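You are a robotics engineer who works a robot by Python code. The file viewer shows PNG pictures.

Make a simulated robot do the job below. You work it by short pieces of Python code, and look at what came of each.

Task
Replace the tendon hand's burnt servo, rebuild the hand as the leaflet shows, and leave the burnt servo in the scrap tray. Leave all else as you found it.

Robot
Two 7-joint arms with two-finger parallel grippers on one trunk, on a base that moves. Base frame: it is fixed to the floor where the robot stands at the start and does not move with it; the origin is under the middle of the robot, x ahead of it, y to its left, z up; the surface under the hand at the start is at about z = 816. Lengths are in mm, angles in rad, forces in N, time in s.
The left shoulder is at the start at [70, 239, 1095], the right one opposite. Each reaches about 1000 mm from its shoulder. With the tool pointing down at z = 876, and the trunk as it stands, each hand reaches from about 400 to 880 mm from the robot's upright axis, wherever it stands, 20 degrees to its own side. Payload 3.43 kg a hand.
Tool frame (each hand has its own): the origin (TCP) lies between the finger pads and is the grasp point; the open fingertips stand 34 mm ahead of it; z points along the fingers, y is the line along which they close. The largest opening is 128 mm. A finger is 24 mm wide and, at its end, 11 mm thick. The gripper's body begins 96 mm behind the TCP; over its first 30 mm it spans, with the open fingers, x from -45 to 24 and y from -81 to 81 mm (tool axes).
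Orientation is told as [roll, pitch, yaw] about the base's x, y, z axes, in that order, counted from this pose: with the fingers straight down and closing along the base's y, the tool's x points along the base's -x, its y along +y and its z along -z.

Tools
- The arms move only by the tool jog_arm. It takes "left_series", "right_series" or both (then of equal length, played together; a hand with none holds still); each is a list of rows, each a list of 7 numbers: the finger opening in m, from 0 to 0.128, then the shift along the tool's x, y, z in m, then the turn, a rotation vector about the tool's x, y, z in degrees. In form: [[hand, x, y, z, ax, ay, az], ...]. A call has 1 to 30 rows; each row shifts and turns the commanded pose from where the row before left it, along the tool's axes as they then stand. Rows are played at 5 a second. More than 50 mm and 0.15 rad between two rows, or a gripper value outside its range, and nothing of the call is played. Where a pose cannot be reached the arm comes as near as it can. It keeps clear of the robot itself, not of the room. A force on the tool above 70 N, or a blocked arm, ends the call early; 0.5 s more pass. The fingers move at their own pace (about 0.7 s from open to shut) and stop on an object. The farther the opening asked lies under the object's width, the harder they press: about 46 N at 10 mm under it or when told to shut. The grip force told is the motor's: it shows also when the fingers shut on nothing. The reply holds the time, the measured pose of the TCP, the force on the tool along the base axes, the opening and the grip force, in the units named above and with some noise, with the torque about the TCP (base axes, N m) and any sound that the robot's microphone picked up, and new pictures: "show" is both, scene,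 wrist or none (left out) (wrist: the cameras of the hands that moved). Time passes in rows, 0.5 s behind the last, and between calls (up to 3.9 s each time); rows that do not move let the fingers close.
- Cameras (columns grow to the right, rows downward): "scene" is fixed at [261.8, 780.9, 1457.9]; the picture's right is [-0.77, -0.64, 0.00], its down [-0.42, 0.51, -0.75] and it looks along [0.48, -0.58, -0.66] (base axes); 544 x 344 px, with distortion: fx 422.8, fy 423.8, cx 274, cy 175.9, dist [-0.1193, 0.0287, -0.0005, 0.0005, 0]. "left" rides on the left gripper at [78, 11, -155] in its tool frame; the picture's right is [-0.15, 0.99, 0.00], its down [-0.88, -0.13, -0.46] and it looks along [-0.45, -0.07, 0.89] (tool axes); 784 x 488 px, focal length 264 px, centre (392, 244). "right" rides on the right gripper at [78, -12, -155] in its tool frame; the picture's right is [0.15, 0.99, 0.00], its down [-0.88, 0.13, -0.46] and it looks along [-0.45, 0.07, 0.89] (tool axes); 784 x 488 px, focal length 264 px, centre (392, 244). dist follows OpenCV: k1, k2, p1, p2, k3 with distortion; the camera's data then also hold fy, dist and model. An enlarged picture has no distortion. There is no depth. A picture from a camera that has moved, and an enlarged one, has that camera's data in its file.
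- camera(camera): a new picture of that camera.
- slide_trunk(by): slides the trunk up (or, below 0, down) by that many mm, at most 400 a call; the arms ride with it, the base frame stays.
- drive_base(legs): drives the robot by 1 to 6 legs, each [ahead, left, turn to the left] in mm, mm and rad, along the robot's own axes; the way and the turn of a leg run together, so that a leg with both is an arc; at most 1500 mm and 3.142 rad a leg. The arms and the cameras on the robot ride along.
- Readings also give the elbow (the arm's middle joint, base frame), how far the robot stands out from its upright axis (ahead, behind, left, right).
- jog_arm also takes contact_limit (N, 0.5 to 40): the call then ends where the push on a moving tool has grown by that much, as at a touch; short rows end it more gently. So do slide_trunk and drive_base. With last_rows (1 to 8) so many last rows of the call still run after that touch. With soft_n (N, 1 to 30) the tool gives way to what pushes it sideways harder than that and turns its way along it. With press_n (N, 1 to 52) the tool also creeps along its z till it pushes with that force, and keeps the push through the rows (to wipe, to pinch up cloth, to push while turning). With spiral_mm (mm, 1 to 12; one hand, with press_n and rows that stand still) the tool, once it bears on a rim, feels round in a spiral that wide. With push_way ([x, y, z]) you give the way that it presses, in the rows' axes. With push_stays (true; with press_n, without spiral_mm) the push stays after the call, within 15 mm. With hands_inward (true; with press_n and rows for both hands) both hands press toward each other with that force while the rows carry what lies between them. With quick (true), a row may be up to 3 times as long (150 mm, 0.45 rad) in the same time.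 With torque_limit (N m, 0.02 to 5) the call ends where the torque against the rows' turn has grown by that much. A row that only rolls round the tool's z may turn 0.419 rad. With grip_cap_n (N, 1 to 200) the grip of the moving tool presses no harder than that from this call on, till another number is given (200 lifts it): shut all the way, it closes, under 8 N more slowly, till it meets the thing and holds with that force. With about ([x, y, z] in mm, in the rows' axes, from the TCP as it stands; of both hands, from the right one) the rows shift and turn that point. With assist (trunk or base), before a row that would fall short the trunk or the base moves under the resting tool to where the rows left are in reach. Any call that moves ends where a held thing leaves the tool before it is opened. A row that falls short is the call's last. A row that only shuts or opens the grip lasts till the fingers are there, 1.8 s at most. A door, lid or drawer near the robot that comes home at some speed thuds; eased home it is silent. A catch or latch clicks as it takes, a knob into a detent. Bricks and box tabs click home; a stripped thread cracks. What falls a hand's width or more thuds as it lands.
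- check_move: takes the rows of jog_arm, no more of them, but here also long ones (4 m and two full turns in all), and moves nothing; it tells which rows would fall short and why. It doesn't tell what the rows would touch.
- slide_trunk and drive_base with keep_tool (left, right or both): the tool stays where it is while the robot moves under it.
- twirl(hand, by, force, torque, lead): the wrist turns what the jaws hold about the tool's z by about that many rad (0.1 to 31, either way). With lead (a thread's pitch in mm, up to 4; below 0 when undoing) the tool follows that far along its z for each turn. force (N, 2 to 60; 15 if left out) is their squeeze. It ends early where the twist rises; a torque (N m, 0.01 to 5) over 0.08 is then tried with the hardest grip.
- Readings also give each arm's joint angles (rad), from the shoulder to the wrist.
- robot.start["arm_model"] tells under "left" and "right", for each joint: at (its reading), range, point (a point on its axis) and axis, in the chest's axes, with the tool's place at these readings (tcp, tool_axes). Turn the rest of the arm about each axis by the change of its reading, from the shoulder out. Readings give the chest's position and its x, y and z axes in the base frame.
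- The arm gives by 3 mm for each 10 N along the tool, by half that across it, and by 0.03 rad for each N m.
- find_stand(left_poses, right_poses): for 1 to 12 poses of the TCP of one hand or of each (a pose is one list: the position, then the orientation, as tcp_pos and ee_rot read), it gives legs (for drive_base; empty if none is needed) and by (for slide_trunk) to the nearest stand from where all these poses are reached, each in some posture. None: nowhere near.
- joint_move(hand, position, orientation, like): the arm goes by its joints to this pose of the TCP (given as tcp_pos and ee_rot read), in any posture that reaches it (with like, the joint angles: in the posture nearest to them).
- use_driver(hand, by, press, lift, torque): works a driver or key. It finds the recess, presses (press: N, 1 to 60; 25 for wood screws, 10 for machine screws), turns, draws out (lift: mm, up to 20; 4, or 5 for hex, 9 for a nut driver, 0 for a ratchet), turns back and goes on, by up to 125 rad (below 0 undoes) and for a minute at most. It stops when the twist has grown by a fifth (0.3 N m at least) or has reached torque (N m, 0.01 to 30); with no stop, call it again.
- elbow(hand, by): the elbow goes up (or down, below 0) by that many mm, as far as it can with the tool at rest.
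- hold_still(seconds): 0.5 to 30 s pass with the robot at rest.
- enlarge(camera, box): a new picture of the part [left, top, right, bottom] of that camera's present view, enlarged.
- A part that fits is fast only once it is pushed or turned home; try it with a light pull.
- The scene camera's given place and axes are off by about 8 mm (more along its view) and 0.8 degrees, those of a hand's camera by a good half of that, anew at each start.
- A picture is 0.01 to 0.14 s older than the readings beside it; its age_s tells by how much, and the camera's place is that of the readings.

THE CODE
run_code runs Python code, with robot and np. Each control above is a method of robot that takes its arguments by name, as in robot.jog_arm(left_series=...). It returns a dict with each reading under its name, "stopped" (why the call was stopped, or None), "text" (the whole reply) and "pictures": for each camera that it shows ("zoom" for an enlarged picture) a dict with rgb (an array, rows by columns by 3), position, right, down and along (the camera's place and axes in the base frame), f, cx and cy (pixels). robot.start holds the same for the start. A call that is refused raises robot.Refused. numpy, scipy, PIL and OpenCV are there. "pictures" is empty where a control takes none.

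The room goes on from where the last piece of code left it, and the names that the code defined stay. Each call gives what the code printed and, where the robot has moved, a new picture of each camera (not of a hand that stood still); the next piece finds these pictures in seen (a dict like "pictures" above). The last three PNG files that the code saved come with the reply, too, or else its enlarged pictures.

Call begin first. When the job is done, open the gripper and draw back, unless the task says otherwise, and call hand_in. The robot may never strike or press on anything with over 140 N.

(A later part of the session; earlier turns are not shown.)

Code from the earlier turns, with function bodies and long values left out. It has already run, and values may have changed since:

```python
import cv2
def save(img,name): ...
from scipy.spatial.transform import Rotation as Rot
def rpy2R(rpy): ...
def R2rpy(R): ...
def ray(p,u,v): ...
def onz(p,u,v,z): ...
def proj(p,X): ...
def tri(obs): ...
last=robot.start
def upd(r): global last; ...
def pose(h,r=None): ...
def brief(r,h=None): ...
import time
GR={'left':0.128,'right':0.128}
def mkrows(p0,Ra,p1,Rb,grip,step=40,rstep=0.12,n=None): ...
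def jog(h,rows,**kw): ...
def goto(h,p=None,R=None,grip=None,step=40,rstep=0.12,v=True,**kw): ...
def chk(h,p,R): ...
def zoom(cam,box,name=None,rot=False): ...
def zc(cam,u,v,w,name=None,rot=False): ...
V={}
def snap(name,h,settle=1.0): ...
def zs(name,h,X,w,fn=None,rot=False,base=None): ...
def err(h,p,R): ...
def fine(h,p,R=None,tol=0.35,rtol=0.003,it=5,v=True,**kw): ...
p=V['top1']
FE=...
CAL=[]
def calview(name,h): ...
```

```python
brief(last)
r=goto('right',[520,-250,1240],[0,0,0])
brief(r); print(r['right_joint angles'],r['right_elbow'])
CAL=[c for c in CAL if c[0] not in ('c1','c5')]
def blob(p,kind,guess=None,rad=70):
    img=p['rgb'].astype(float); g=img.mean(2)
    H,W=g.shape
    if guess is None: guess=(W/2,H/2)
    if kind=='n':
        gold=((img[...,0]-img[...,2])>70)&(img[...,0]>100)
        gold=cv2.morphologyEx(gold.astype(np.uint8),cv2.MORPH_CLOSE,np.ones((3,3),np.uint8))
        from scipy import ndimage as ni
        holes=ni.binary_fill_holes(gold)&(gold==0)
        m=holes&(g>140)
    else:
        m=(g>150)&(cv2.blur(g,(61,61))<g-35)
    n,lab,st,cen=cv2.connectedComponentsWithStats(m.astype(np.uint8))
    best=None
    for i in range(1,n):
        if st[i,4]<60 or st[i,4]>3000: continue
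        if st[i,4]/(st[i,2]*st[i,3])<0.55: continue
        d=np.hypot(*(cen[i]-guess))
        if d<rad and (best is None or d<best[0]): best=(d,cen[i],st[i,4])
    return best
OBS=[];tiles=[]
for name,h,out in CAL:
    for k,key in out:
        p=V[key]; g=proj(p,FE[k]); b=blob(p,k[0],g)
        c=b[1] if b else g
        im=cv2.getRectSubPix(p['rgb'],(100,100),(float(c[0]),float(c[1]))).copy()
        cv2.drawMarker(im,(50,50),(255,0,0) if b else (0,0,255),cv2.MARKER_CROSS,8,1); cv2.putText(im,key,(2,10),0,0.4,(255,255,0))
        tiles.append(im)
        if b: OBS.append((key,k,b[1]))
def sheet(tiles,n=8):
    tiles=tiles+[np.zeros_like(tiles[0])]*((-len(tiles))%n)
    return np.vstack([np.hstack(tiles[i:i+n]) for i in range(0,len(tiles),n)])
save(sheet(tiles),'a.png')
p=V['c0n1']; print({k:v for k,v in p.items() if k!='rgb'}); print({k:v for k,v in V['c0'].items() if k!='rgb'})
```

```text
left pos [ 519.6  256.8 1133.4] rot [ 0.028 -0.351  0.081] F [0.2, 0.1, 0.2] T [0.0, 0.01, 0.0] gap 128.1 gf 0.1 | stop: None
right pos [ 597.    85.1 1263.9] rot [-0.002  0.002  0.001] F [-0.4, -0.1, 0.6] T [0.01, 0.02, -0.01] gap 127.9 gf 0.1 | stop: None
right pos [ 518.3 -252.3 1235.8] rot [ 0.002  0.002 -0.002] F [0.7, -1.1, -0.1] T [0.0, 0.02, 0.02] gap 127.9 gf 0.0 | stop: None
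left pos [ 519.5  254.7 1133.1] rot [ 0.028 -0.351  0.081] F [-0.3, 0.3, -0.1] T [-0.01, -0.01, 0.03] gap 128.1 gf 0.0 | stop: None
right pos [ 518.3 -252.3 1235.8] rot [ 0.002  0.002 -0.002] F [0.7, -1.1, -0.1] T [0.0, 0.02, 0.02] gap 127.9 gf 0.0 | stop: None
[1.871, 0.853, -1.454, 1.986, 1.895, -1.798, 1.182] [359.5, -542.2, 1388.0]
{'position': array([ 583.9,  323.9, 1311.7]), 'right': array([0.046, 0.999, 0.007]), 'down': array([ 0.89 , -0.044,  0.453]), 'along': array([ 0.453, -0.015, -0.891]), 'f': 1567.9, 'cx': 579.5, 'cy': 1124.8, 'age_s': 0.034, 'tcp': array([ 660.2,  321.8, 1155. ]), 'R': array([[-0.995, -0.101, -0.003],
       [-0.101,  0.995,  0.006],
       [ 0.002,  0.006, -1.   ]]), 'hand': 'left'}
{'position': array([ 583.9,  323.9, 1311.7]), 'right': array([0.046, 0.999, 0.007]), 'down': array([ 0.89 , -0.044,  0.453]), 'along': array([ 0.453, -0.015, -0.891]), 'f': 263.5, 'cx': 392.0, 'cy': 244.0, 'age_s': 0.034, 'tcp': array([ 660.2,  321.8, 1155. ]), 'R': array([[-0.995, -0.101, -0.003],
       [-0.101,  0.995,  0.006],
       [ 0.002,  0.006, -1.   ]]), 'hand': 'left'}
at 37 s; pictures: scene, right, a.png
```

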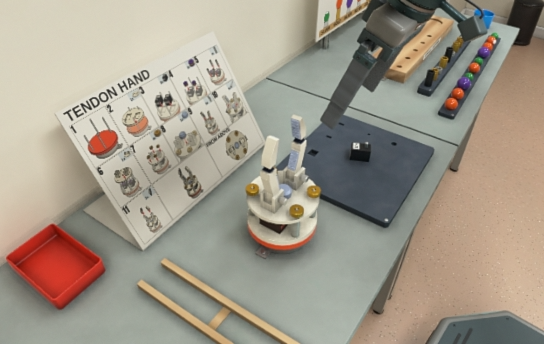

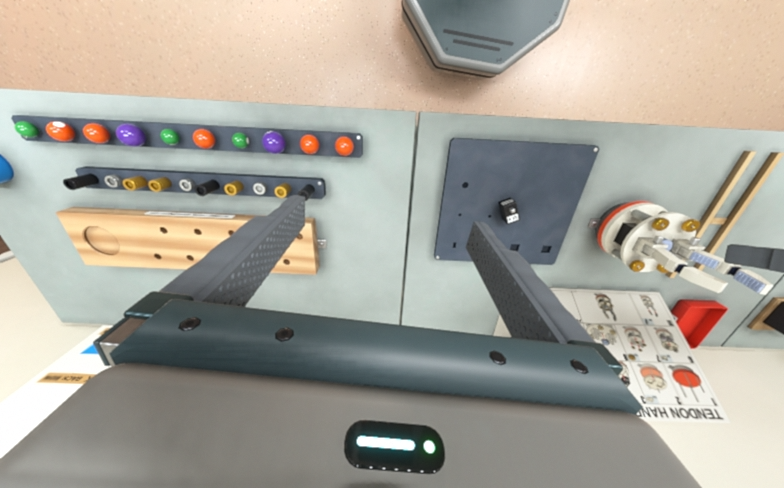

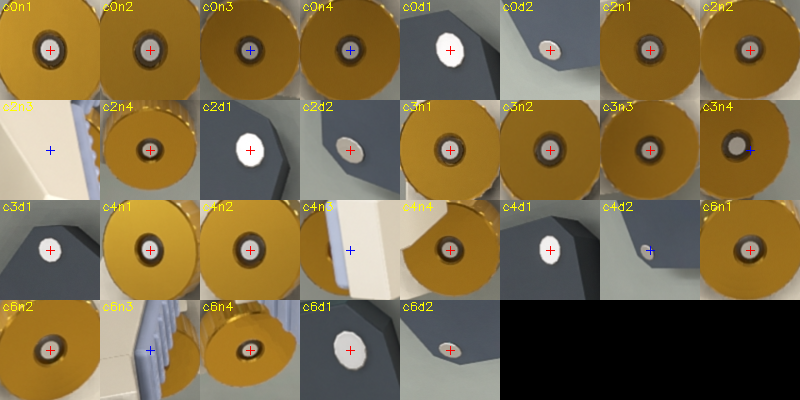

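```python
from scipy.optimize import least_squares
from scipy import ndimage as ni
def blob(p,kind,guess=None,rad=70):
    img=p['rgb'].astype(float); g=img.mean(2)
    if kind=='n':
        gold=((img[...,0]-img[...,2])>60)&(img[...,0]>80)
        gold=cv2.morphologyEx(gold.astype(np.uint8),cv2.MORPH_CLOSE,np.ones((3,3),np.uint8))
        holes=ni.binary_fill_holes(gold)&(gold==0)
        m=holes&(img[...,2]>95)
    else:
        m=(g>125)&(cv2.blur(g,(61,61))<g-35)
    n,lab,st,cen=cv2.connectedComponentsWithStats(m.astype(np.uint8))
    best=None
    for i in range(1,n):
        if st[i,4]<60 or st[i,4]>3000: continue
        if st[i,4]/(st[i,2]*st[i,3])<0.55: continue
        d=np.hypot(*(cen[i]-guess))
        if d<rad and (best is None or d<best[0]): best=(d,cen[i]+0.5,st[i,4])
    return best
def getobs():
    OBS=[]
    for name,h,out in CAL:
        for k,key in out:
            p=V[key]; b=blob(p,k[0],proj(p,FE[k]))
            if b: OBS.append((key,k,b[1]))
    return OBS
CC={'left':np.zeros(6),'right':np.zeros(6),'scene':np.zeros(6)}
def corr(p,c=None):
    if c is None: c=CC[p['hand']]
    q=dict(p); A=np.stack([p['right'],p['down'],p['along']],1)
    U,_,Vt=np.linalg.svd(A); A=U@Vt
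    q['position']=np.array(p['position'])+A@c[:3]
    B=A@Rot.from_rotvec(c[3:6]).as_matrix()
    q['right'],q['down'],q['along']=B.T
    return q
def solve(OBS,hands):
    ks=list(FE)
    def unpack(x): return {h:x[6*i:6*i+6] for i,h in enumerate(hands)}, dict(zip(ks,x[6*len(hands):].reshape(-1,3)))
    def res(x):
        c,F=unpack(x); o=[]
        for key,k,uv in OBS:
            p=V[key]; q=corr(p,c[p['hand']]); dist=np.linalg.norm(F[k]-q['position'])
            o+=list((proj(q,F[k])-uv)*dist/q['f'])
        for h in hands: o+=list(c[h][:3]/5*0.3)+list(c[h][3:]/0.01*0.3)
        return np.array(o)
    x0=np.r_[np.zeros(6*len(hands)),np.concatenate([FE[k] for k in ks])]
    s=least_squares(res,x0,x_scale=np.r_[np.tile([1,1,1,.003,.003,.003],len(hands)),np.ones(3*len(ks))])
    c,F=unpack(s.x); rr=s.fun[:2*len(OBS)].reshape(-1,2)
    return c,F,rr
OBS=getobs(); c,F,rr=solve(OBS,['left'])
print(c,F); print('rms',rr.std())
for o,e in zip(OBS,rr): print(o[0],e,end='; ')
```

```text
{'left': array([ 3.406,  1.029, -8.999,  0.005, -0.009,  0.003])} {'n1': array([560.567, 287.057, 923.37 ]), 'n2': array([554.398, 347.063, 923.136]), 'n3': array([656.538, 296.882, 923.984]), 'n4': array([650.483, 356.979, 922.711]), 'd1': array([452.602, 166.508, 819.288]), 'd2': array([ 757.29 , -100.36 ,  818.942])}
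rms 0.1744696993670602
c0n1 [ 0.218 -0.075]; c0n2 [ 0.172 -0.028]; c0n3 [-0.002 -0.011]; c0n4 [ 0.113 -0.052]; c0d1 [ 0.267 -0.305]; c0d2 [-0.214 -0.072]; c2n1 [-0.021  0.161]; c2n2 [0.172 0.159]; c2n4 [0.151 0.198]; c2d1 [-0.051 -0.323]; c2d2 [0.135 0.412]; c3n1 [ 0.137 -0.013]; c3n2 [0.062 0.111]; c3n3 [0.009 0.008]; c3n4 [-0.09   0.003]; c3d1 [0.491 0.158]; c4n1 [-0.206 -0.02 ]; c4n2 [-0.188 -0.033]; c4n4 [-0.078  0.143]; c4d1 [-0.137  0.109]; c6n1 [-0.23  -0.134]; c6n2 [-0.186 -0.135]; c6n4 [-0.2   -0.152]; c6d1 [-0.109  0.128]; c6d2 [-0.244 -0.221];
at 37 s; pictures: none, as the robot has not moved
```

```python
CC['left']=c['left']; FE.update(F)
t0=time.time()
chk('left',[450,310,1080],[0,-0.6,0.1])
r=goto('left',[440,300,1100],[0,-0.6,0.1])
chk('left',[490,305,950],[0,-1.15,0.1])
r=goto('left',[490,305,950],[0,-1.15,0.1],contact_limit=8)
print(last['left_joint angles'],last['left_elbow'],time.time()-t0,last['t'])
p=snap('s1','left')
zs('s1a','left',[560,320,890],150,'a.png',True); zs('s1b','left',[600,320,1000],200,'b.png',True);
```

```text
left hand would fall short: row 5, 6, 7, 8, 9, 10 (row 5: joint 4 at its end (1 is at the shoulder); short by 3.0 mm and 0.0 rad; the last pose is in reach with the trunk moved by -250.0 mm; with assist the robot looks for a place from which the rows are in reach)
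left pos [ 485.9  275.8 1117. ] rot [ 0.015 -0.466  0.094] F [-0.5, -0.4, 0.2] T [0.03, 0.01, -0.01] gap 128.1 gf 0.1 | stop: None
left hand would fall short: row 1, 2, 3, 4, 5, 6, 7, 8, 9, 10 (row 1: joint 4 at its end (1 is at the shoulder); short by 15.0 mm and 0.07 rad; another posture of the arm reaches the last pose; with assist the robot looks for a place from which the rows are in reach)
left pos [ 486.6  276.1 1116.4] rot [ 0.015 -0.466  0.094] F [-0.3, -0.3, 0.6] T [0.0, -0.02, -0.01] gap 128.1 gf 0.1 | stop: None
[-0.838, 2.241, 0.794, 2.517, 1.196, -1.171, 1.721] [295.1, 559.7, 1468.4] 1.5340378284454346 38.6
at 40 s; pictures: scene, left, a.png, b.png
```

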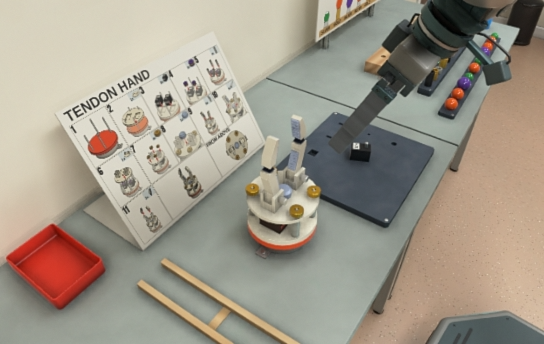

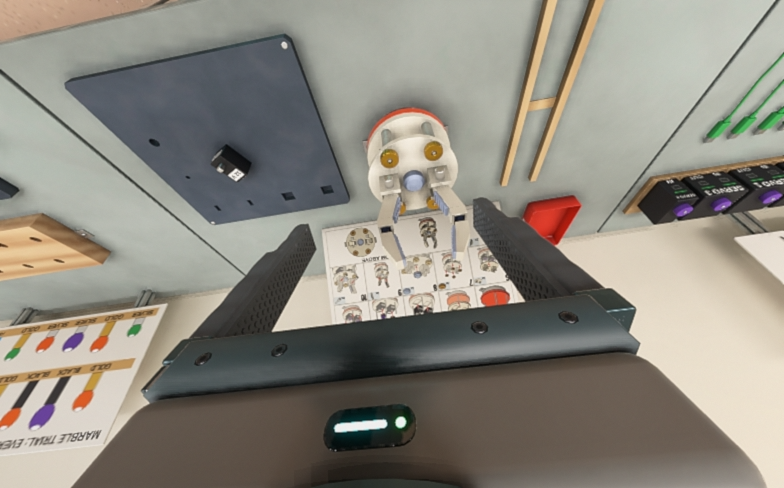

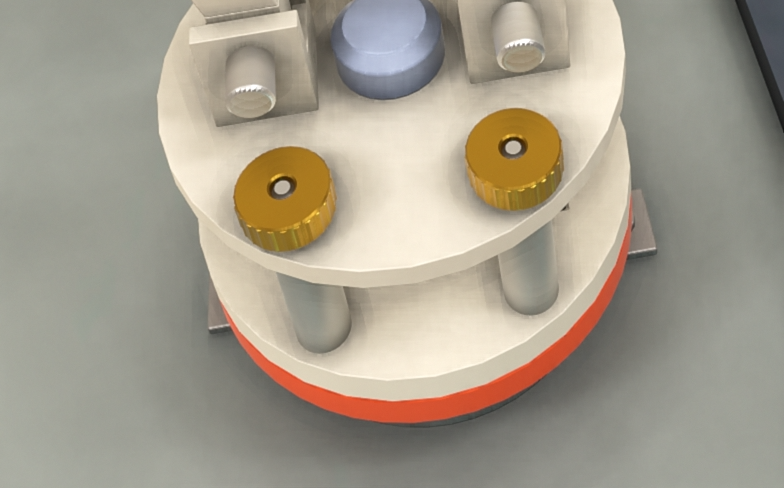

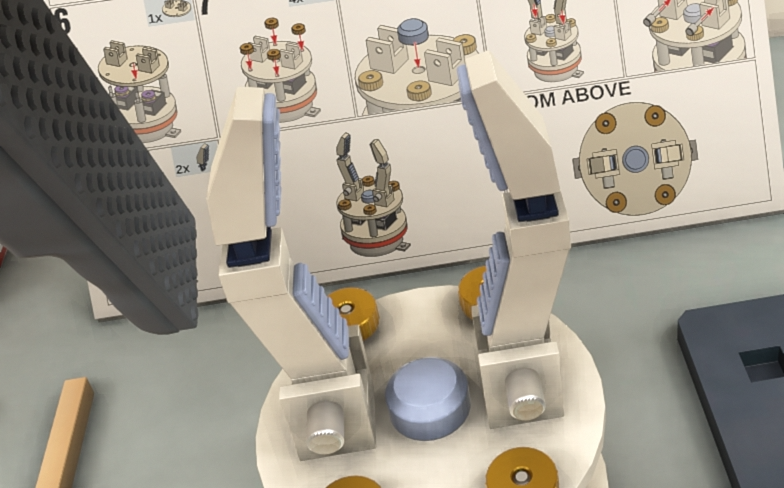

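```python
def goto(h,p=None,R=None,grip=None,step=40,rstep=0.12,v=True,check=True,**kw):
    p0,Ra=pose(h)
    if p is None:p=p0
    if R is None:R=Ra
    if np.shape(R)==(3,): R=rpy2R(R)
    if grip is None: grip=GR[h]
    rows=mkrows(p0,Ra,p,R,grip,step,rstep)
    if check:
        t=robot.check_move(**{h+'_series':mkrows(p0,Ra,p,R,grip,n=min(len(rows),30))})['text']
        if 'every row is in reach' not in t: raise RuntimeError(t)
    for i in range(0,len(rows),30):
        r=jog(h,rows[i:i+30],**kw)
        if r['stopped']: break
    if v: brief(r,h)
    if r['stopped'] and 'contact_limit' not in kw: raise RuntimeError(r['stopped'])
    return r
goto('left',[540,330,1160],[0,-0.2,0.1])
goto('left',[520,620,1150],[0,0,0.1])
print(last['left_joint angles'],last['left_elbow'])
for i,(pp,rr) in enumerate([([600,100,1150],[0,0,0.1]),([640,250,1150],[0,0,0.1]),([600,250,1140],[0,0,0.8]),([600,140,1080],[0.45,0,0.1]),([520,200,1130],[0,-0.35,0.4]),([600,200,1140],[0,0,-0.5])]):
    goto('right',pp,rr); calview('r%d'%(i+1),'right')
    print(last['right_joint angles'],last['right_elbow'])
```

```text
left pos [ 538.3  330.7 1160. ] rot [-0.001 -0.201  0.096] F [0.0, -0.4, -0.1] T [-0.03, -0.02, 0.01] gap 128.1 gf 0.1 | stop: None
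left pos [ 520.3  620.2 1152.3] rot [-0.001 -0.003  0.1  ] F [0.5, -0.6, 0.2] T [0.02, 0.03, -0.01] gap 128.1 gf 0.1 | stop: None
[-0.675, 1.854, 0.679, 1.564, 1.789, -1.548, 0.271] [177.4, 643.4, 1389.1]
right pos [ 600.4   96.5 1153.8] rot [-0.001 -0.001  0.099] F [0.2, -0.8, 1.2] T [0.01, -0.02, -0.03] gap 127.9 gf 0.0 | stop: None
[1.74, 0.047, -1.548, 1.401, 1.728, -1.625, 1.262] [492.9, -228.4, 1365.5]
Traceback (most recent call last):
  File "code15", line 22, in <module>
    goto('right',pp,rr); calview('r%d'%(i+1),'right')
    ~~~~^^^^^^^^^^^^^^^
  File "code15", line 11, in goto
    if 'every row is in reach' not in t: raise RuntimeError(t)
                                         ^^^^^^^^^^^^^^^^^^^^^
RuntimeError: right hand would fall short: row 4 (row 4: joint 2 at its end (1 is at the shoulder); short by 12.0 mm and 0.0 rad; no clear posture reaches the last pose from here; it does with the base 100.0 mm ahead and 0.0 to the left; it does with the tool turned by [0.209, -0.157, 0.0] rad about the base axes; with assist the robot looks for a place from which the rows are in reach)
at 47 s; pictures: scene, right, left, 125_zoom.png, 126_zoom.png, 127_zoom.png
```

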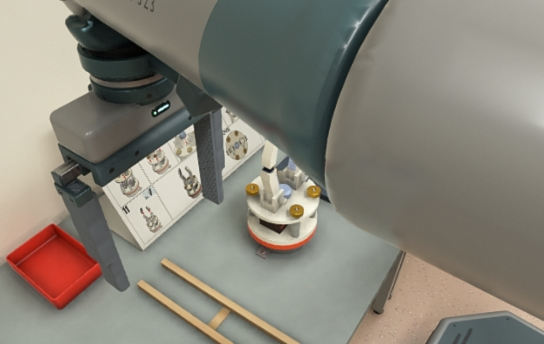

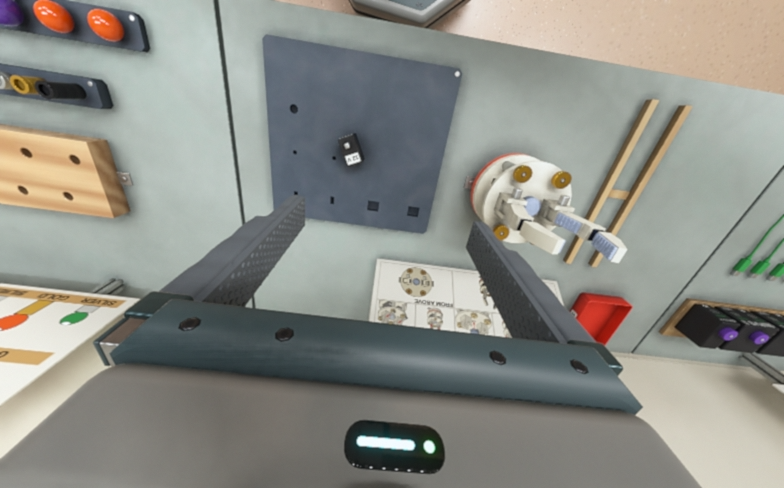

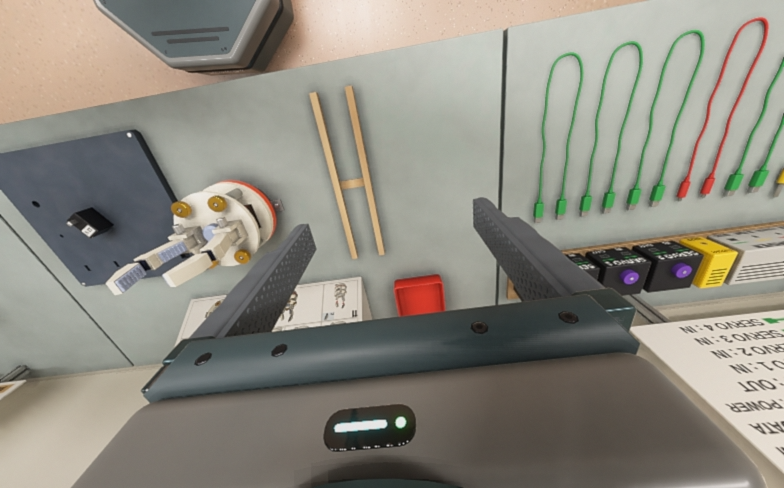

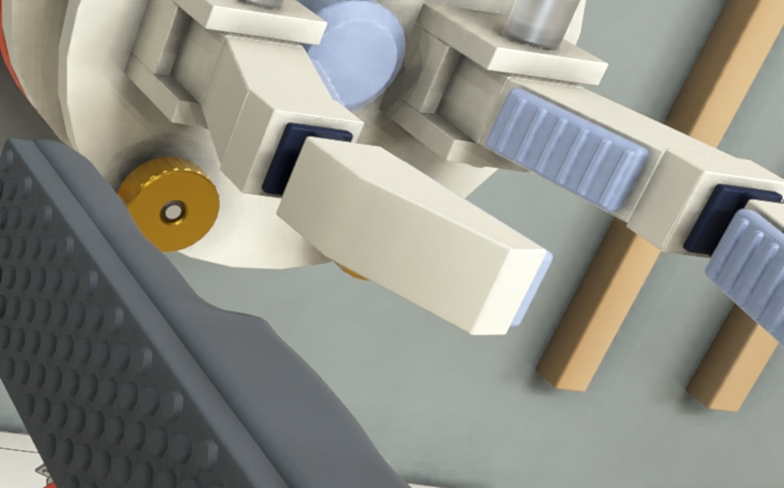

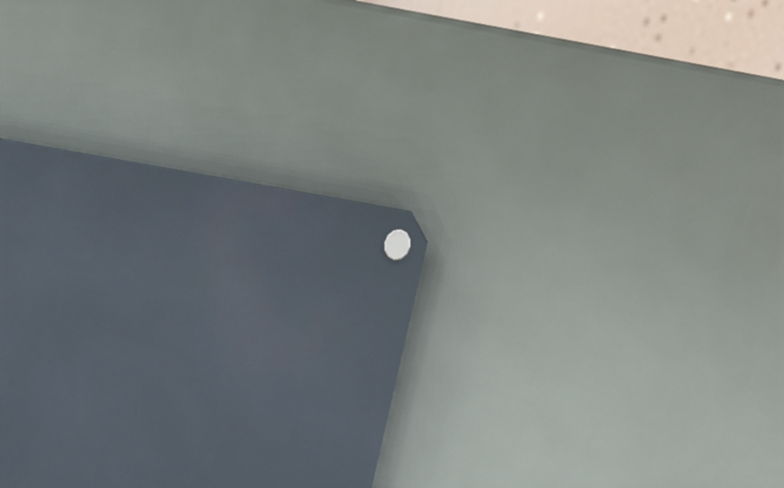

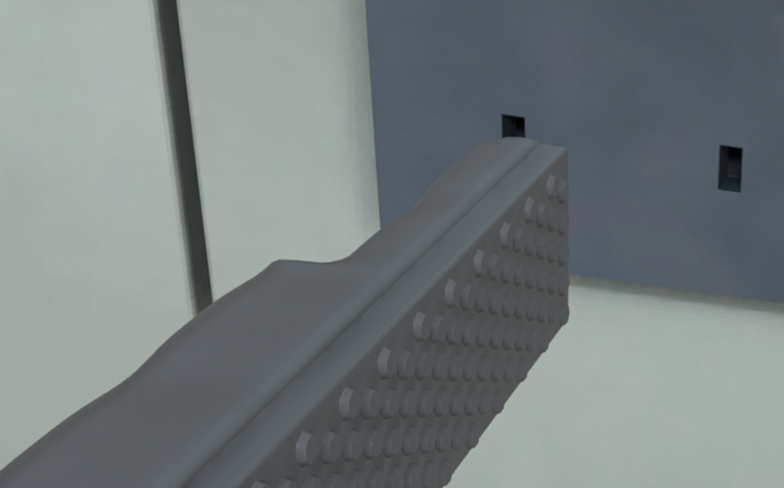

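```python
for i,(pp,rr) in enumerate([([600,180,1130],[0,-0.1,0.9]),([610,200,1110],[0,-0.3,1.5]),([500,220,1110],[0,-0.35,0.4]),([490,200,1030],[0,-0.7,0.8]),([500,215,950],[0,-1.2,0.8])]):
    goto('right',pp,rr); calview('r%d'%(i+2),'right')
    print(last['right_joint angles'],last['right_elbow'])
zs('s2a','right',[605,322,890],170,'a.png',True); zs('s2b','right',[605,322,1000],200,'b.png',True);
```

```text
right pos [ 603.2  181.9 1129.4] rot [ 0.003 -0.102  0.9  ] F [-0.1, 0.1, 0.4] T [0.01, -0.03, -0.02] gap 127.9 gf 0.0 | stop: None
[1.686, -0.096, -1.532, 1.293, 1.621, -1.532, 0.494] [489.1, -166.1, 1347.1]
right pos [ 610.2  200.4 1111.8] rot [-0.003 -0.299  1.499] F [-0.3, 1.7, 0.7] T [0.02, -0.03, 0.0] gap 127.9 gf 0.0 | stop: None
[1.588, -0.033, -1.47, 1.326, 1.597, -1.37, -0.141] [498.5, -191.6, 1306.0]
right pos [ 500.   218.9 1110.1] rot [ 0.004 -0.345  0.398] F [0.8, 0.1, 0.5] T [0.04, -0.01, 0.01] gap 127.9 gf 0.0 | stop: None
[1.684, -0.138, -1.562, 1.728, 1.332, -1.508, 1.48] [489.6, -147.6, 1341.8]
right pos [ 486.2  201.8 1028.8] rot [-0.009 -0.703  0.806] F [0.2, -0.1, 0.5] T [0.0, 0.01, 0.04] gap 127.9 gf 0.1 | stop: None
[1.527, 0.03, -1.778, 2.054, 0.724, -1.236, 1.421] [498.5, -217.0, 1269.0]
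right pos [501.  215.1 950.4] rot [ 0.    -1.201  0.796] F [0.2, 0.4, -0.1] T [-0.02, -0.01, 0.0] gap 127.9 gf 0.1 | stop: None
[1.178, 0.099, -1.95, 1.993, -0.215, -1.182, 1.63] [464.5, -252.7, 1115.6]
at 62 s; pictures: scene, right, a.png, b.png
```

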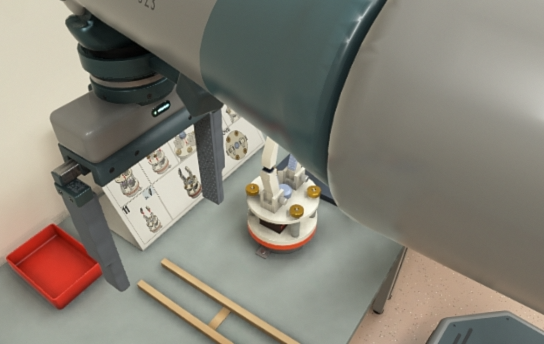

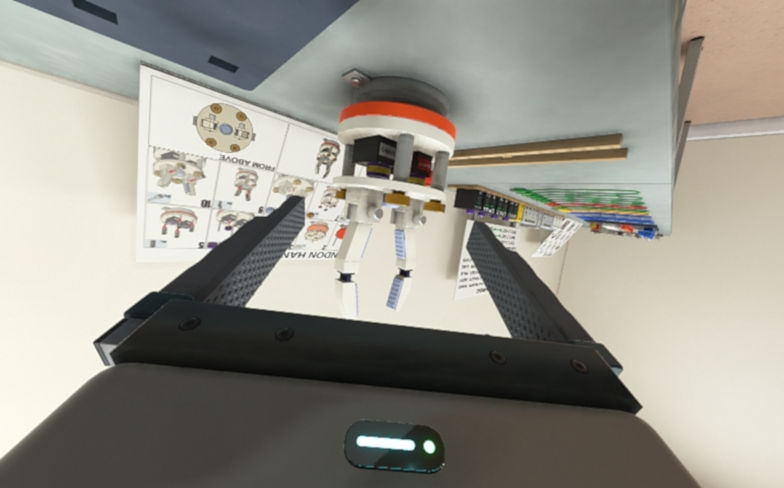

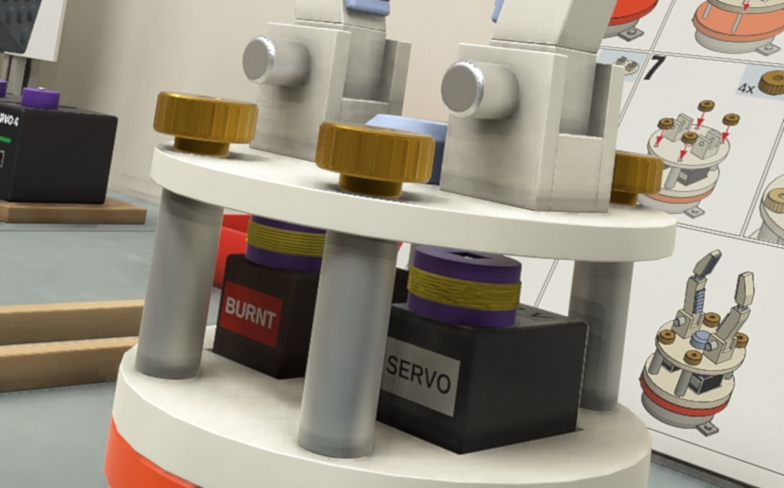

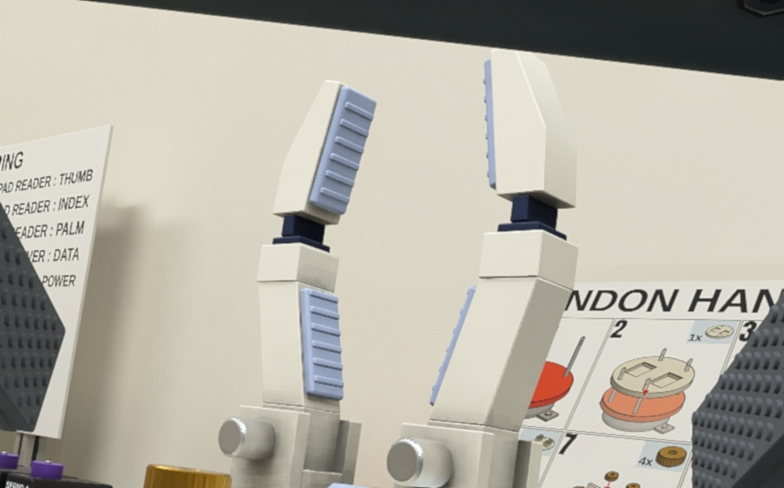

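```python
goto('right',[590,165,950],[0,-1.2,1.45]); calview('r7','right')
zs('s3a','right',[605,322,890],170,'a.png',True); zs('s3b','right',[605,322,985],200,'b.png',True);
OBS=getobs(); c,F,rr=solve(OBS,['left','right'])
print(c,F); print('rms',rr.std())
for o,e in zip(OBS,rr): print(o[0],e,end='; ')
```

```text
right pos [591.3 163.2 951.4] rot [-0.002 -1.2    1.451] F [0.9, -0.1, 0.7] T [0.0, 0.0, -0.01] gap 127.9 gf 0.1 | stop: None
{'left': array([ 2.565,  0.722, -8.496,  0.005, -0.007,  0.006]), 'right': array([ 2.221,  1.23 , -2.562, -0.002, -0.003, -0.005])} {'n1': array([560.751, 287.328, 923.383]), 'n2': array([554.639, 347.257, 923.232]), 'n3': array([656.564, 296.935, 923.274]), 'n4': array([650.446, 357.041, 922.985]), 'd1': array([452.644, 167.207, 818.107]), 'd2': array([756.164, -98.865, 818.699])}
rms 0.2753171042206236
c0n1 [0.085 0.015]; c0n2 [0.054 0.015]; c0n3 [-0.138 -0.096]; c0n4 [ 0.032 -0.148]; c0d1 [ 0.223 -0.157]; c0d2 [-0.426 -0.313]; c2n1 [-0.04   0.484]; c2n2 [0.149 0.42 ]; c2n4 [0.23  0.423]; c2d1 [-0.044  0.197]; c2d2 [0.219 0.997]; c3n1 [ 0.208 -0.115]; c3n2 [ 0.099 -0.063]; c3n3 [-0.071 -0.213]; c3n4 [-0.105 -0.321]; c3d1 [ 0.572 -0.106]; c4n1 [-0.239  0.097]; c4n2 [-0.184  0.06 ]; c4n4 [-0.11   0.095]; c4d1 [ 0.173 -0.108]; c6n1 [-0.1   -0.055]; c6n2 [-0.092 -0.078]; c6n4 [-0.158 -0.198]; c6d1 [ 0.016 -0.447]; c6d2 [-0.409 -0.459]; r1n1 [-0.006 -0.115]; r1n2 [ 0.07  -0.167]; r1n3 [0.03  0.259]; r1d1 [-0.895  0.367]; r2n1 [0.469 0.244]; r2n3 [0.201 0.426]; r2d1 [ 0.244 -0.051]; r3n1 [ 0.159 -0.206]; r3n2 [0.132 0.07 ]; r3n3 [-0.04  -0.538]; r3n4 [ 0.007 -0.208]; r3d1 [ 0.785 -0.415]; r4n1 [-0.268 -0.135]; r4n2 [-0.257 -0.125]; r4n4 [-0.129  0.226]; r4d1 [-0.093  0.371]; r4d2 [-0.07  -0.057]; r5n1 [-0.002 -0.161]; r5n2 [ 0.013 -0.112];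 r5n4 [-0.184 -0.1  ]; r7d1 [-0.123  0.284];
at 65 s; pictures: scene, right, a.png, b.png
```

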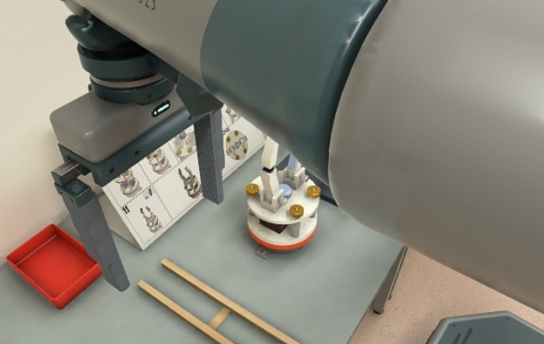

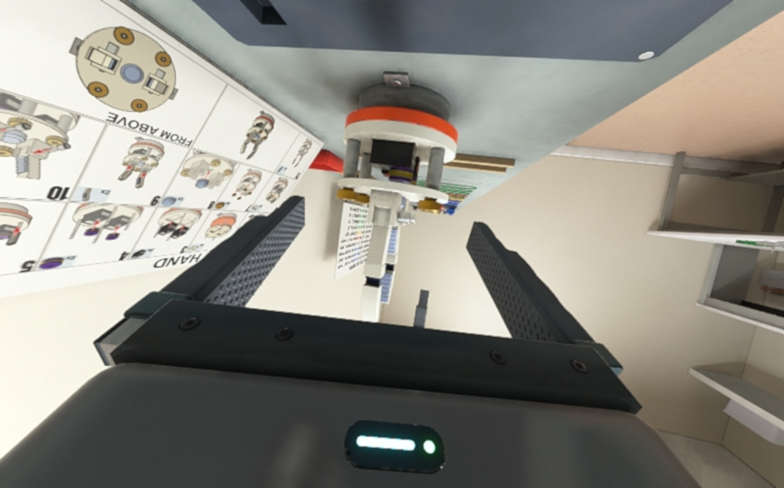

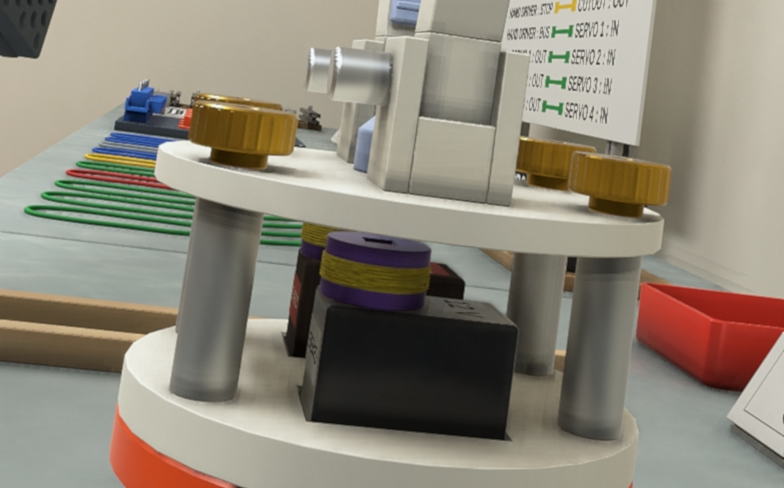

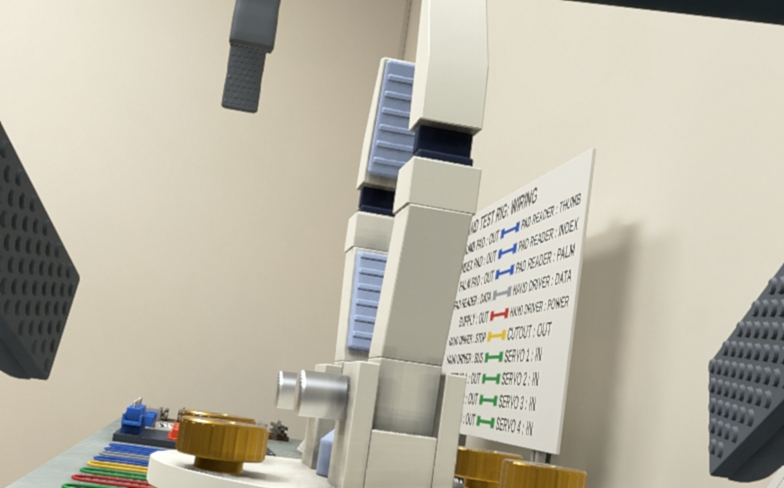

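```python
CC.update(c); FE.update(F)
HC=np.mean([F[k] for k in ('n1','n2','n3','n4')],0); HC[2]=0; HY=0.101
RH=Rot.from_euler('z',HY).as_matrix()
def W(x,y=None,z=None):
    X=np.array(x if y is None else [x,y,z],float); return X@RH.T+HC
def Hf(X): return (np.array(X,float)-HC)@RH
def ob(key,u,v,rot=False):
    p=corr(V[key])
    if rot: u,v=p['rgb'].shape[1]-u,p['rgb'].shape[0]-v
    return (p,u,v)
def T(name,*o):
    X,e=tri([ob(*a) for a in o]); print(name,Hf(X).round(1),np.round(e,2)); return Hf(X)
def onH(o,axis,val):
    a,d=ray(*ob(*o)); a=Hf(a); d=d@RH; return (a+d*(val-a[axis])/d[axis])
for k in F: print(k,Hf(F[k]))
T('clev front bot outer',('s2a',538,209,1),('s3a',385,189,1))
T('clev rear bot outer',('s2a',608,211,1),('s3a',512,205,1))
T('clev front top outer',('s2a',555,55,1),('s3a',400,37,1))
T('clev rear top outer',('s2a',622,67,1),('s3a',529,55,1))
T('clev front bot inner',('s2a',440,191,1),('s3a',367,172,1))
T('pinR',('s2a',463,88,1),('s3a',333,73,1),('s1b',528,406,1))
T('pinL',('s2a',258,59,1),('s3a',308,70,1),('s1b',326,440,1))
T('servo front bot',('s2a',459,452,1),('s3a',304,421,1))
T('servo rear bot',('s2a',577,431,1),('s3a',506,438,1))
T('servo rear top',('s2a',587,322,1),('s3a',517,323,1))
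T('spool top',('s2a',470,254,1),('s3a',378,240,1))
T('prox top outer front',('s2b',545,231,1),('s3b',412,157,1))
T('prox top outer rear',('s2b',577,245,1),('s3b',481,169,1))
T('tip bot outer front',('s2b',545,191,1),('s3b',421,120,1))
T('tipL top',('s2b',327,81,1),('s3b',383,58,1))
print('nut', [onH(('s2a',u,v,1),0,-48).round(1) for u,v in [(316,150),(432,160),(340,182),(402,186),(375,192),(376,130),(375,172)]])
print('nut', [onH(('s3a',u,v,1),1,-30).round(1) for u,v in [(192,105),(188,142),(297,116),(293,153),(210,162),(267,166)]])
print('spacer', [onH(('s3a',u,v,1),1,-30).round(1) for u,v in [(170,390),(239,396),(196,205),(262,213)]])
print('plate', [onH(('s3a',u,v,1),1,-15).round(1) for u,v in [(158,145),(155,176),(121,375),(118,412)]])
```

```text
n1 [-48.13  -30.113 923.383]
n2 [-48.169  30.127 923.232]
n3 [ 48.163 -30.215 923.274]
n4 [ 48.136  30.201 922.985]
d1 [-167.798 -138.722  818.107]
d2 [ 107.348 -434.041  818.699]
clev front bot outer [-14.9 -53.1 910.3] [0.26 0.26]
clev rear bot outer [ 15.6 -52.  910.1] [0.4 0.4]
clev front top outer [-16.5 -53.6 945.1] [0.29 0.29]
clev rear top outer [ 15.1 -51.3 945.3] [0.41 0.41]
clev front bot inner [-15.4 -24.2 910.3] [1.17 1.17]
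pinR [-29.  -37.8 934.6] [0.45 0.34 0.52]
pinL [-28.9  34.3 934.1] [0.39 0.2  0.42]
servo front bot [-24.9 -47.6 856.2] [0.05 0.05]
servo rear bot [ 23.2 -45.9 855.4] [0.79 0.79]
servo rear top [ 22.3 -45.5 881.9] [0.77 0.77]
spool top [-11.5 -32.8 896. ] [0.23 0.23]
prox top outer front [ -10.4  -61.  1001.8] [0.28 0.28]
prox top outer rear [   9.6  -59.  1002.6] [0.11 0.11]
tip bot outer front [  -8.9  -58.3 1013.4] [0.02 0.02]
tipL top [  -8.4   36.1 1059.6] [0.66 0.66]
nut [array([-48. , -13.4, 915.8]), array([-48. , -48.5, 919. ]), array([-48. , -22.6, 910.1]), array([-48. , -41.1, 912.3]), array([-48. , -33.6, 909.7]), array([-48. , -31.3, 922.9]), array([-48. , -32.8, 913.9])]
nut [array([-61. , -30. , 922.4]), array([-60.6, -30. , 913.5]), array([-35.4, -30. , 923.2]), array([-35. , -30. , 914.2]), array([-54.6, -30. , 909.5]), array([-40.8, -30. , 910.3])]
spacer [array([-55.5, -30. , 855.2]), array([-39.1, -30. , 855.4]), array([-56.3, -30. , 898.9]), array([-40.3, -30. , 898.9])]
plate [array([-67.9, -15. , 910.6]), array([-67.4, -15. , 902.9]), array([-67.8, -15. , 853.6]), array([-67. , -15. , 844.7])]
at 65 s; pictures: none, as the robot has not moved
```

```python
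for n,(u,v,z) in dict(pad=(374,262,926),nut1=(215,63,923),nut1L=(162,63,923),nut1R=(268,63,923),clRa=(149,236,945),clRb=(279,210,945),clRc=(152,262,945),clRd=(294,352,945),clLa=(454,179,945),clLb=(583,159,945),clLc=(473,321,945),pinR=(204,157,934.5),pinL=(510,99,934.5),
    plL=(107,250,910),plR=(637,190,910),tipRa=(146,413,1060),tipRb=(194,405,1060),tipRc=(127,289,1060),tipLa=(553,228,1060),tipLb=(604,219,1060),tipLc=(612,334,1060)).items():
    print(n,onH(('top1z',u,v),2,z).round(1))
goto('right',[520,130,1060],[0,-0.9,1.2])
goto('right',[520,330,1150],[0,-1.3,1.3])
p=snap('g1','right'); zs('g1z','right',pose('left')[0]+[0,0,60],260,'a.png',True);
```

```text
pad [ -0.2  -0.2 926. ]
nut1 [-48.3 -30.2 923. ]
nut1L [-50.2 -42.5 923. ]
nut1R [-46.3 -17.9 923. ]
clRa [-14.9 -50.6 945. ]
clRb [-15.6 -19.7 945. ]
clRc [ -9.4 -51.2 945. ]
clRd [ 15.3 -22.  945. ]
clLa [-15.8  21.  945. ]
clLb [-15.3  50.6 945. ]
clLc [ 15.1  21.3 945. ]
pinR [-29.2 -35.7 934.5]
pinL [-30.   36.4 934.5]
plL [-12.5 -67.3 910. ]
plR [ -5.4  67.4 910. ]
tipRa [   9.   -39.7 1060. ]
tipRb [   8.9  -31.4 1060. ]
tipRc [ -10.6  -38.3 1060. ]
tipLa [  -8.9   31.4 1060. ]
tipLb [  -8.9   39.6 1060. ]
tipLc [   8.6   39.4 1060. ]
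right pos [ 518.9  128.9 1060. ] rot [-0.008 -0.903  1.208] F [-1.0, -0.6, 0.2] T [-0.01, 0.01, -0.01] gap 127.9 gf 0.1 | stop: None
right pos [ 522.9  331.1 1148.8] rot [ 0.02  -1.295  1.28 ] F [-1.0, 0.5, 0.1] T [0.0, 0.04, -0.01] gap 127.9 gf 0.1 | stop: None
at 69 s; pictures: scene, right, a.png
```

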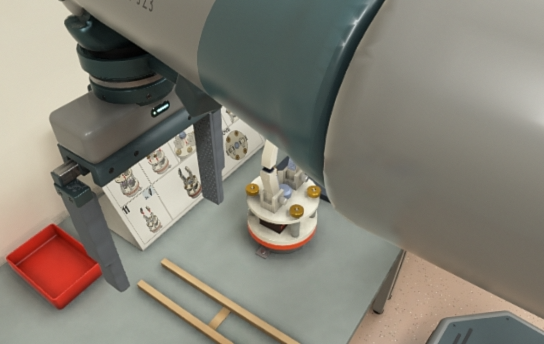

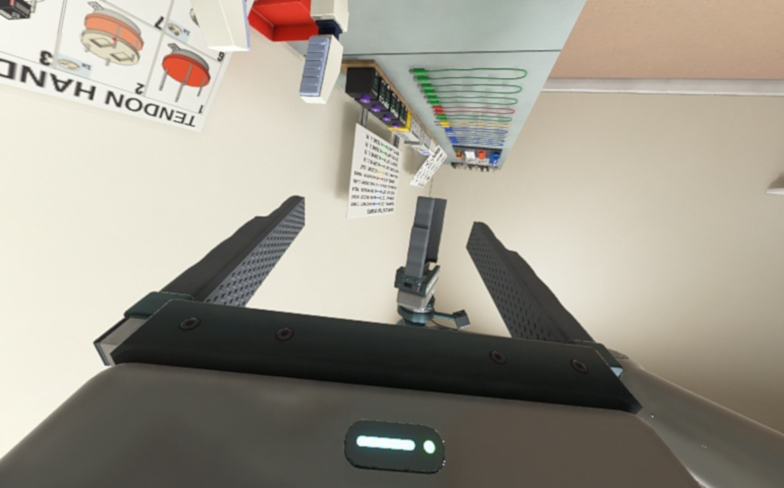

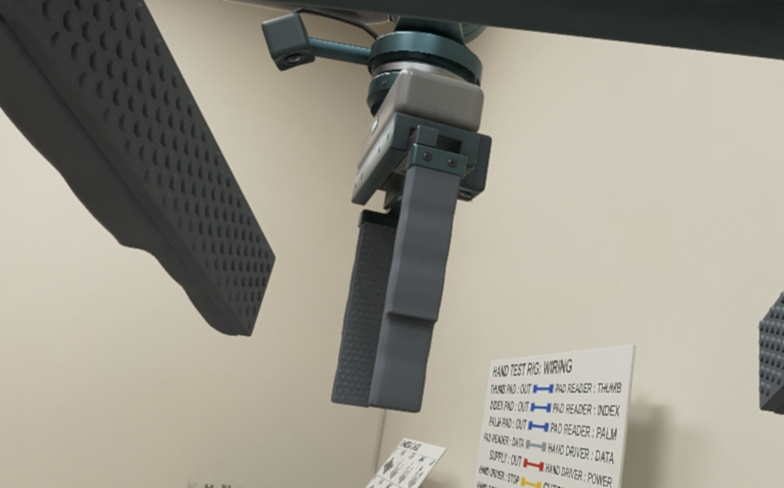

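```python
goto('right',[480,330,1190],[0,-1.35,1.4])
goto('left',[520,620,1150],[0,0,1.5],grip=0.034)
p=snap('g2','right'); z=zs('g2z','right',pose('left')[0]+[0,0,50],200,'a.png',True)
print(last['left_joint angles']); brief(last)
pl,Rl=pose('left')
im=V['g2z']['rgb'].copy(); q=corr(V['g2z'])
def line(im,q,A,B,col=(255,0,0)):
    a,b=proj(q,[A,B])-0.5; cv2.line(im,tuple(np.round(a*8).astype(int).tolist()),tuple(np.round(b*8).astype(int).tolist()),col,1,cv2.LINE_AA,3)
for zz in (34,0,-34,-60,-96):
    line(im,q,pl+Rl@[12,-40,zz],pl+Rl@[12,40,zz])
for yy in (-17,17,-28,28,-34,34):
    line(im,q,pl+Rl@[12,yy,34],pl+Rl@[12,yy,-96],(0,255,0))
save(im[::-1,::-1],'b.png')
```

```text
right pos [ 480.5  330.3 1190.2] rot [-0.012 -1.347  1.413] F [0.1, -0.9, -0.9] T [0.01, 0.04, 0.01] gap 127.9 gf 0.1 | stop: None
left pos [ 519.7  618.4 1147.6] rot [0.004 0.002 1.501] F [0.2, 0.8, -0.2] T [0.0, -0.03, 0.03] gap 34.1 gf 0.0 | stop: None
[-0.623, 1.88, 0.59, 1.573, 1.819, -1.515, 1.672]
left pos [ 519.7  618.4 1148.1] rot [0.004 0.002 1.501] F [0.0, -0.8, 0.1] T [-0.03, 0.0, 0.01] gap 34.1 gf 0.1 | stop: None
right pos [ 480.3  330.2 1190.2] rot [-0.012 -1.347  1.413] F [0.0, -0.3, 0.3] T [-0.02, 0.03, 0.02] gap 127.9 gf 0.1 | stop: None
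at 75 s; pictures: scene, right, left, a.png, b.png
```

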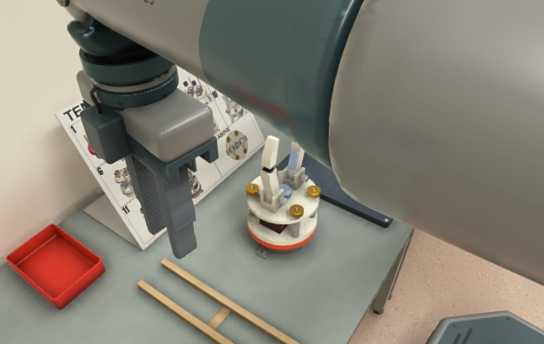

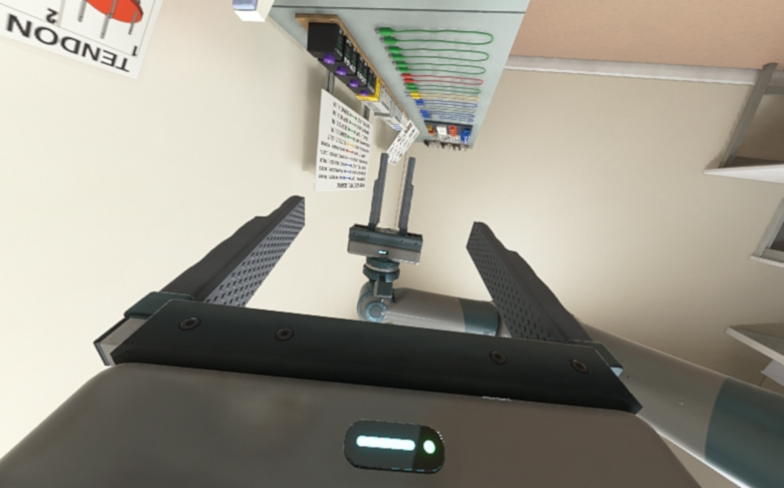

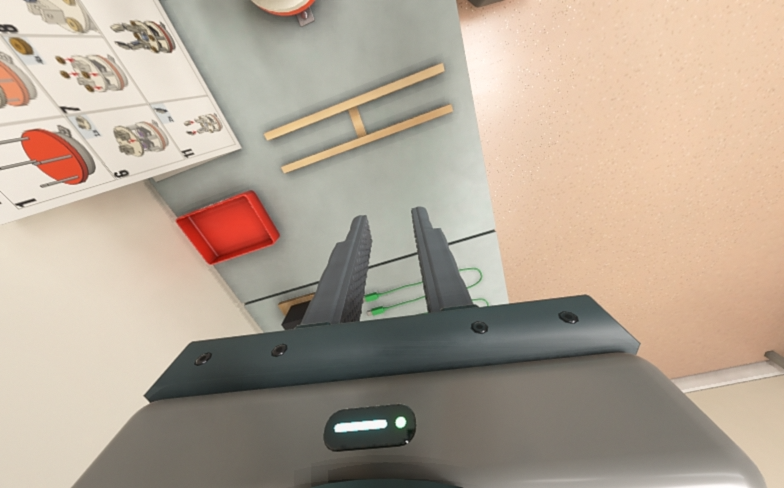

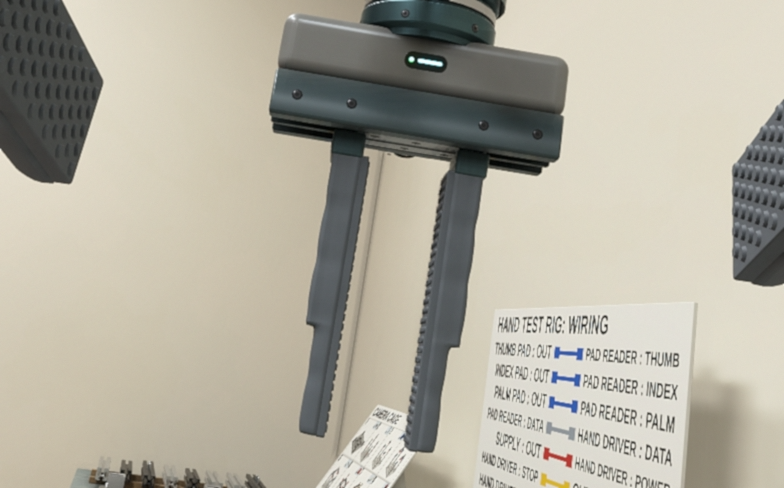

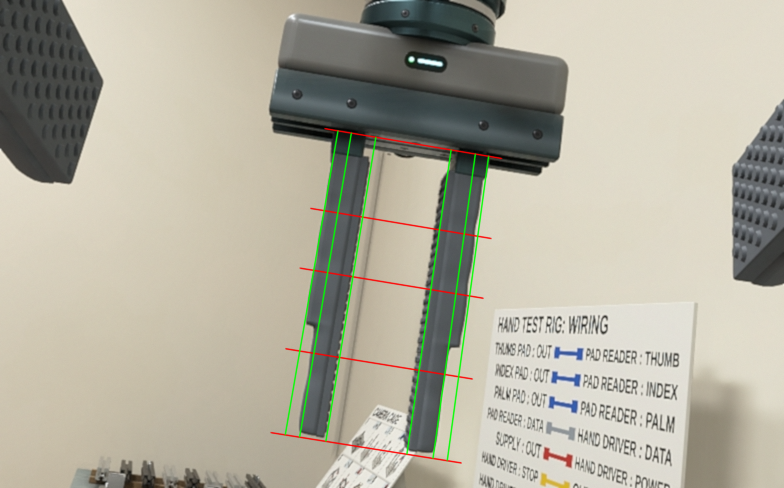

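```python
goto('right',[450,150,1190],[0,-0.9,1.0])
goto('right',[620,0,1080],[0,0,0.1])
p=snap('m1','right')
zs('m1a','right',[725,-40,818],131,'a.png'); zs('m1b','right',[715,110,818],131,'b.png'); zs('m1c','right',[600,-30,818],170,'c.png');
```

```text
right pos [ 449.6  151.5 1189. ] rot [ 0.01  -0.904  0.997] F [-0.9, 1.0, -0.5] T [0.02, -0.03, -0.01] gap 127.9 gf 0.0 | stop: None
right pos [ 619.7   -3.  1081.2] rot [0.    0.002 0.093] F [0.5, 0.1, 0.1] T [-0.01, 0.02, 0.04] gap 127.9 gf 0.0 | stop: None
at 80 s; pictures: scene, right, a.png, b.png, c.png
```

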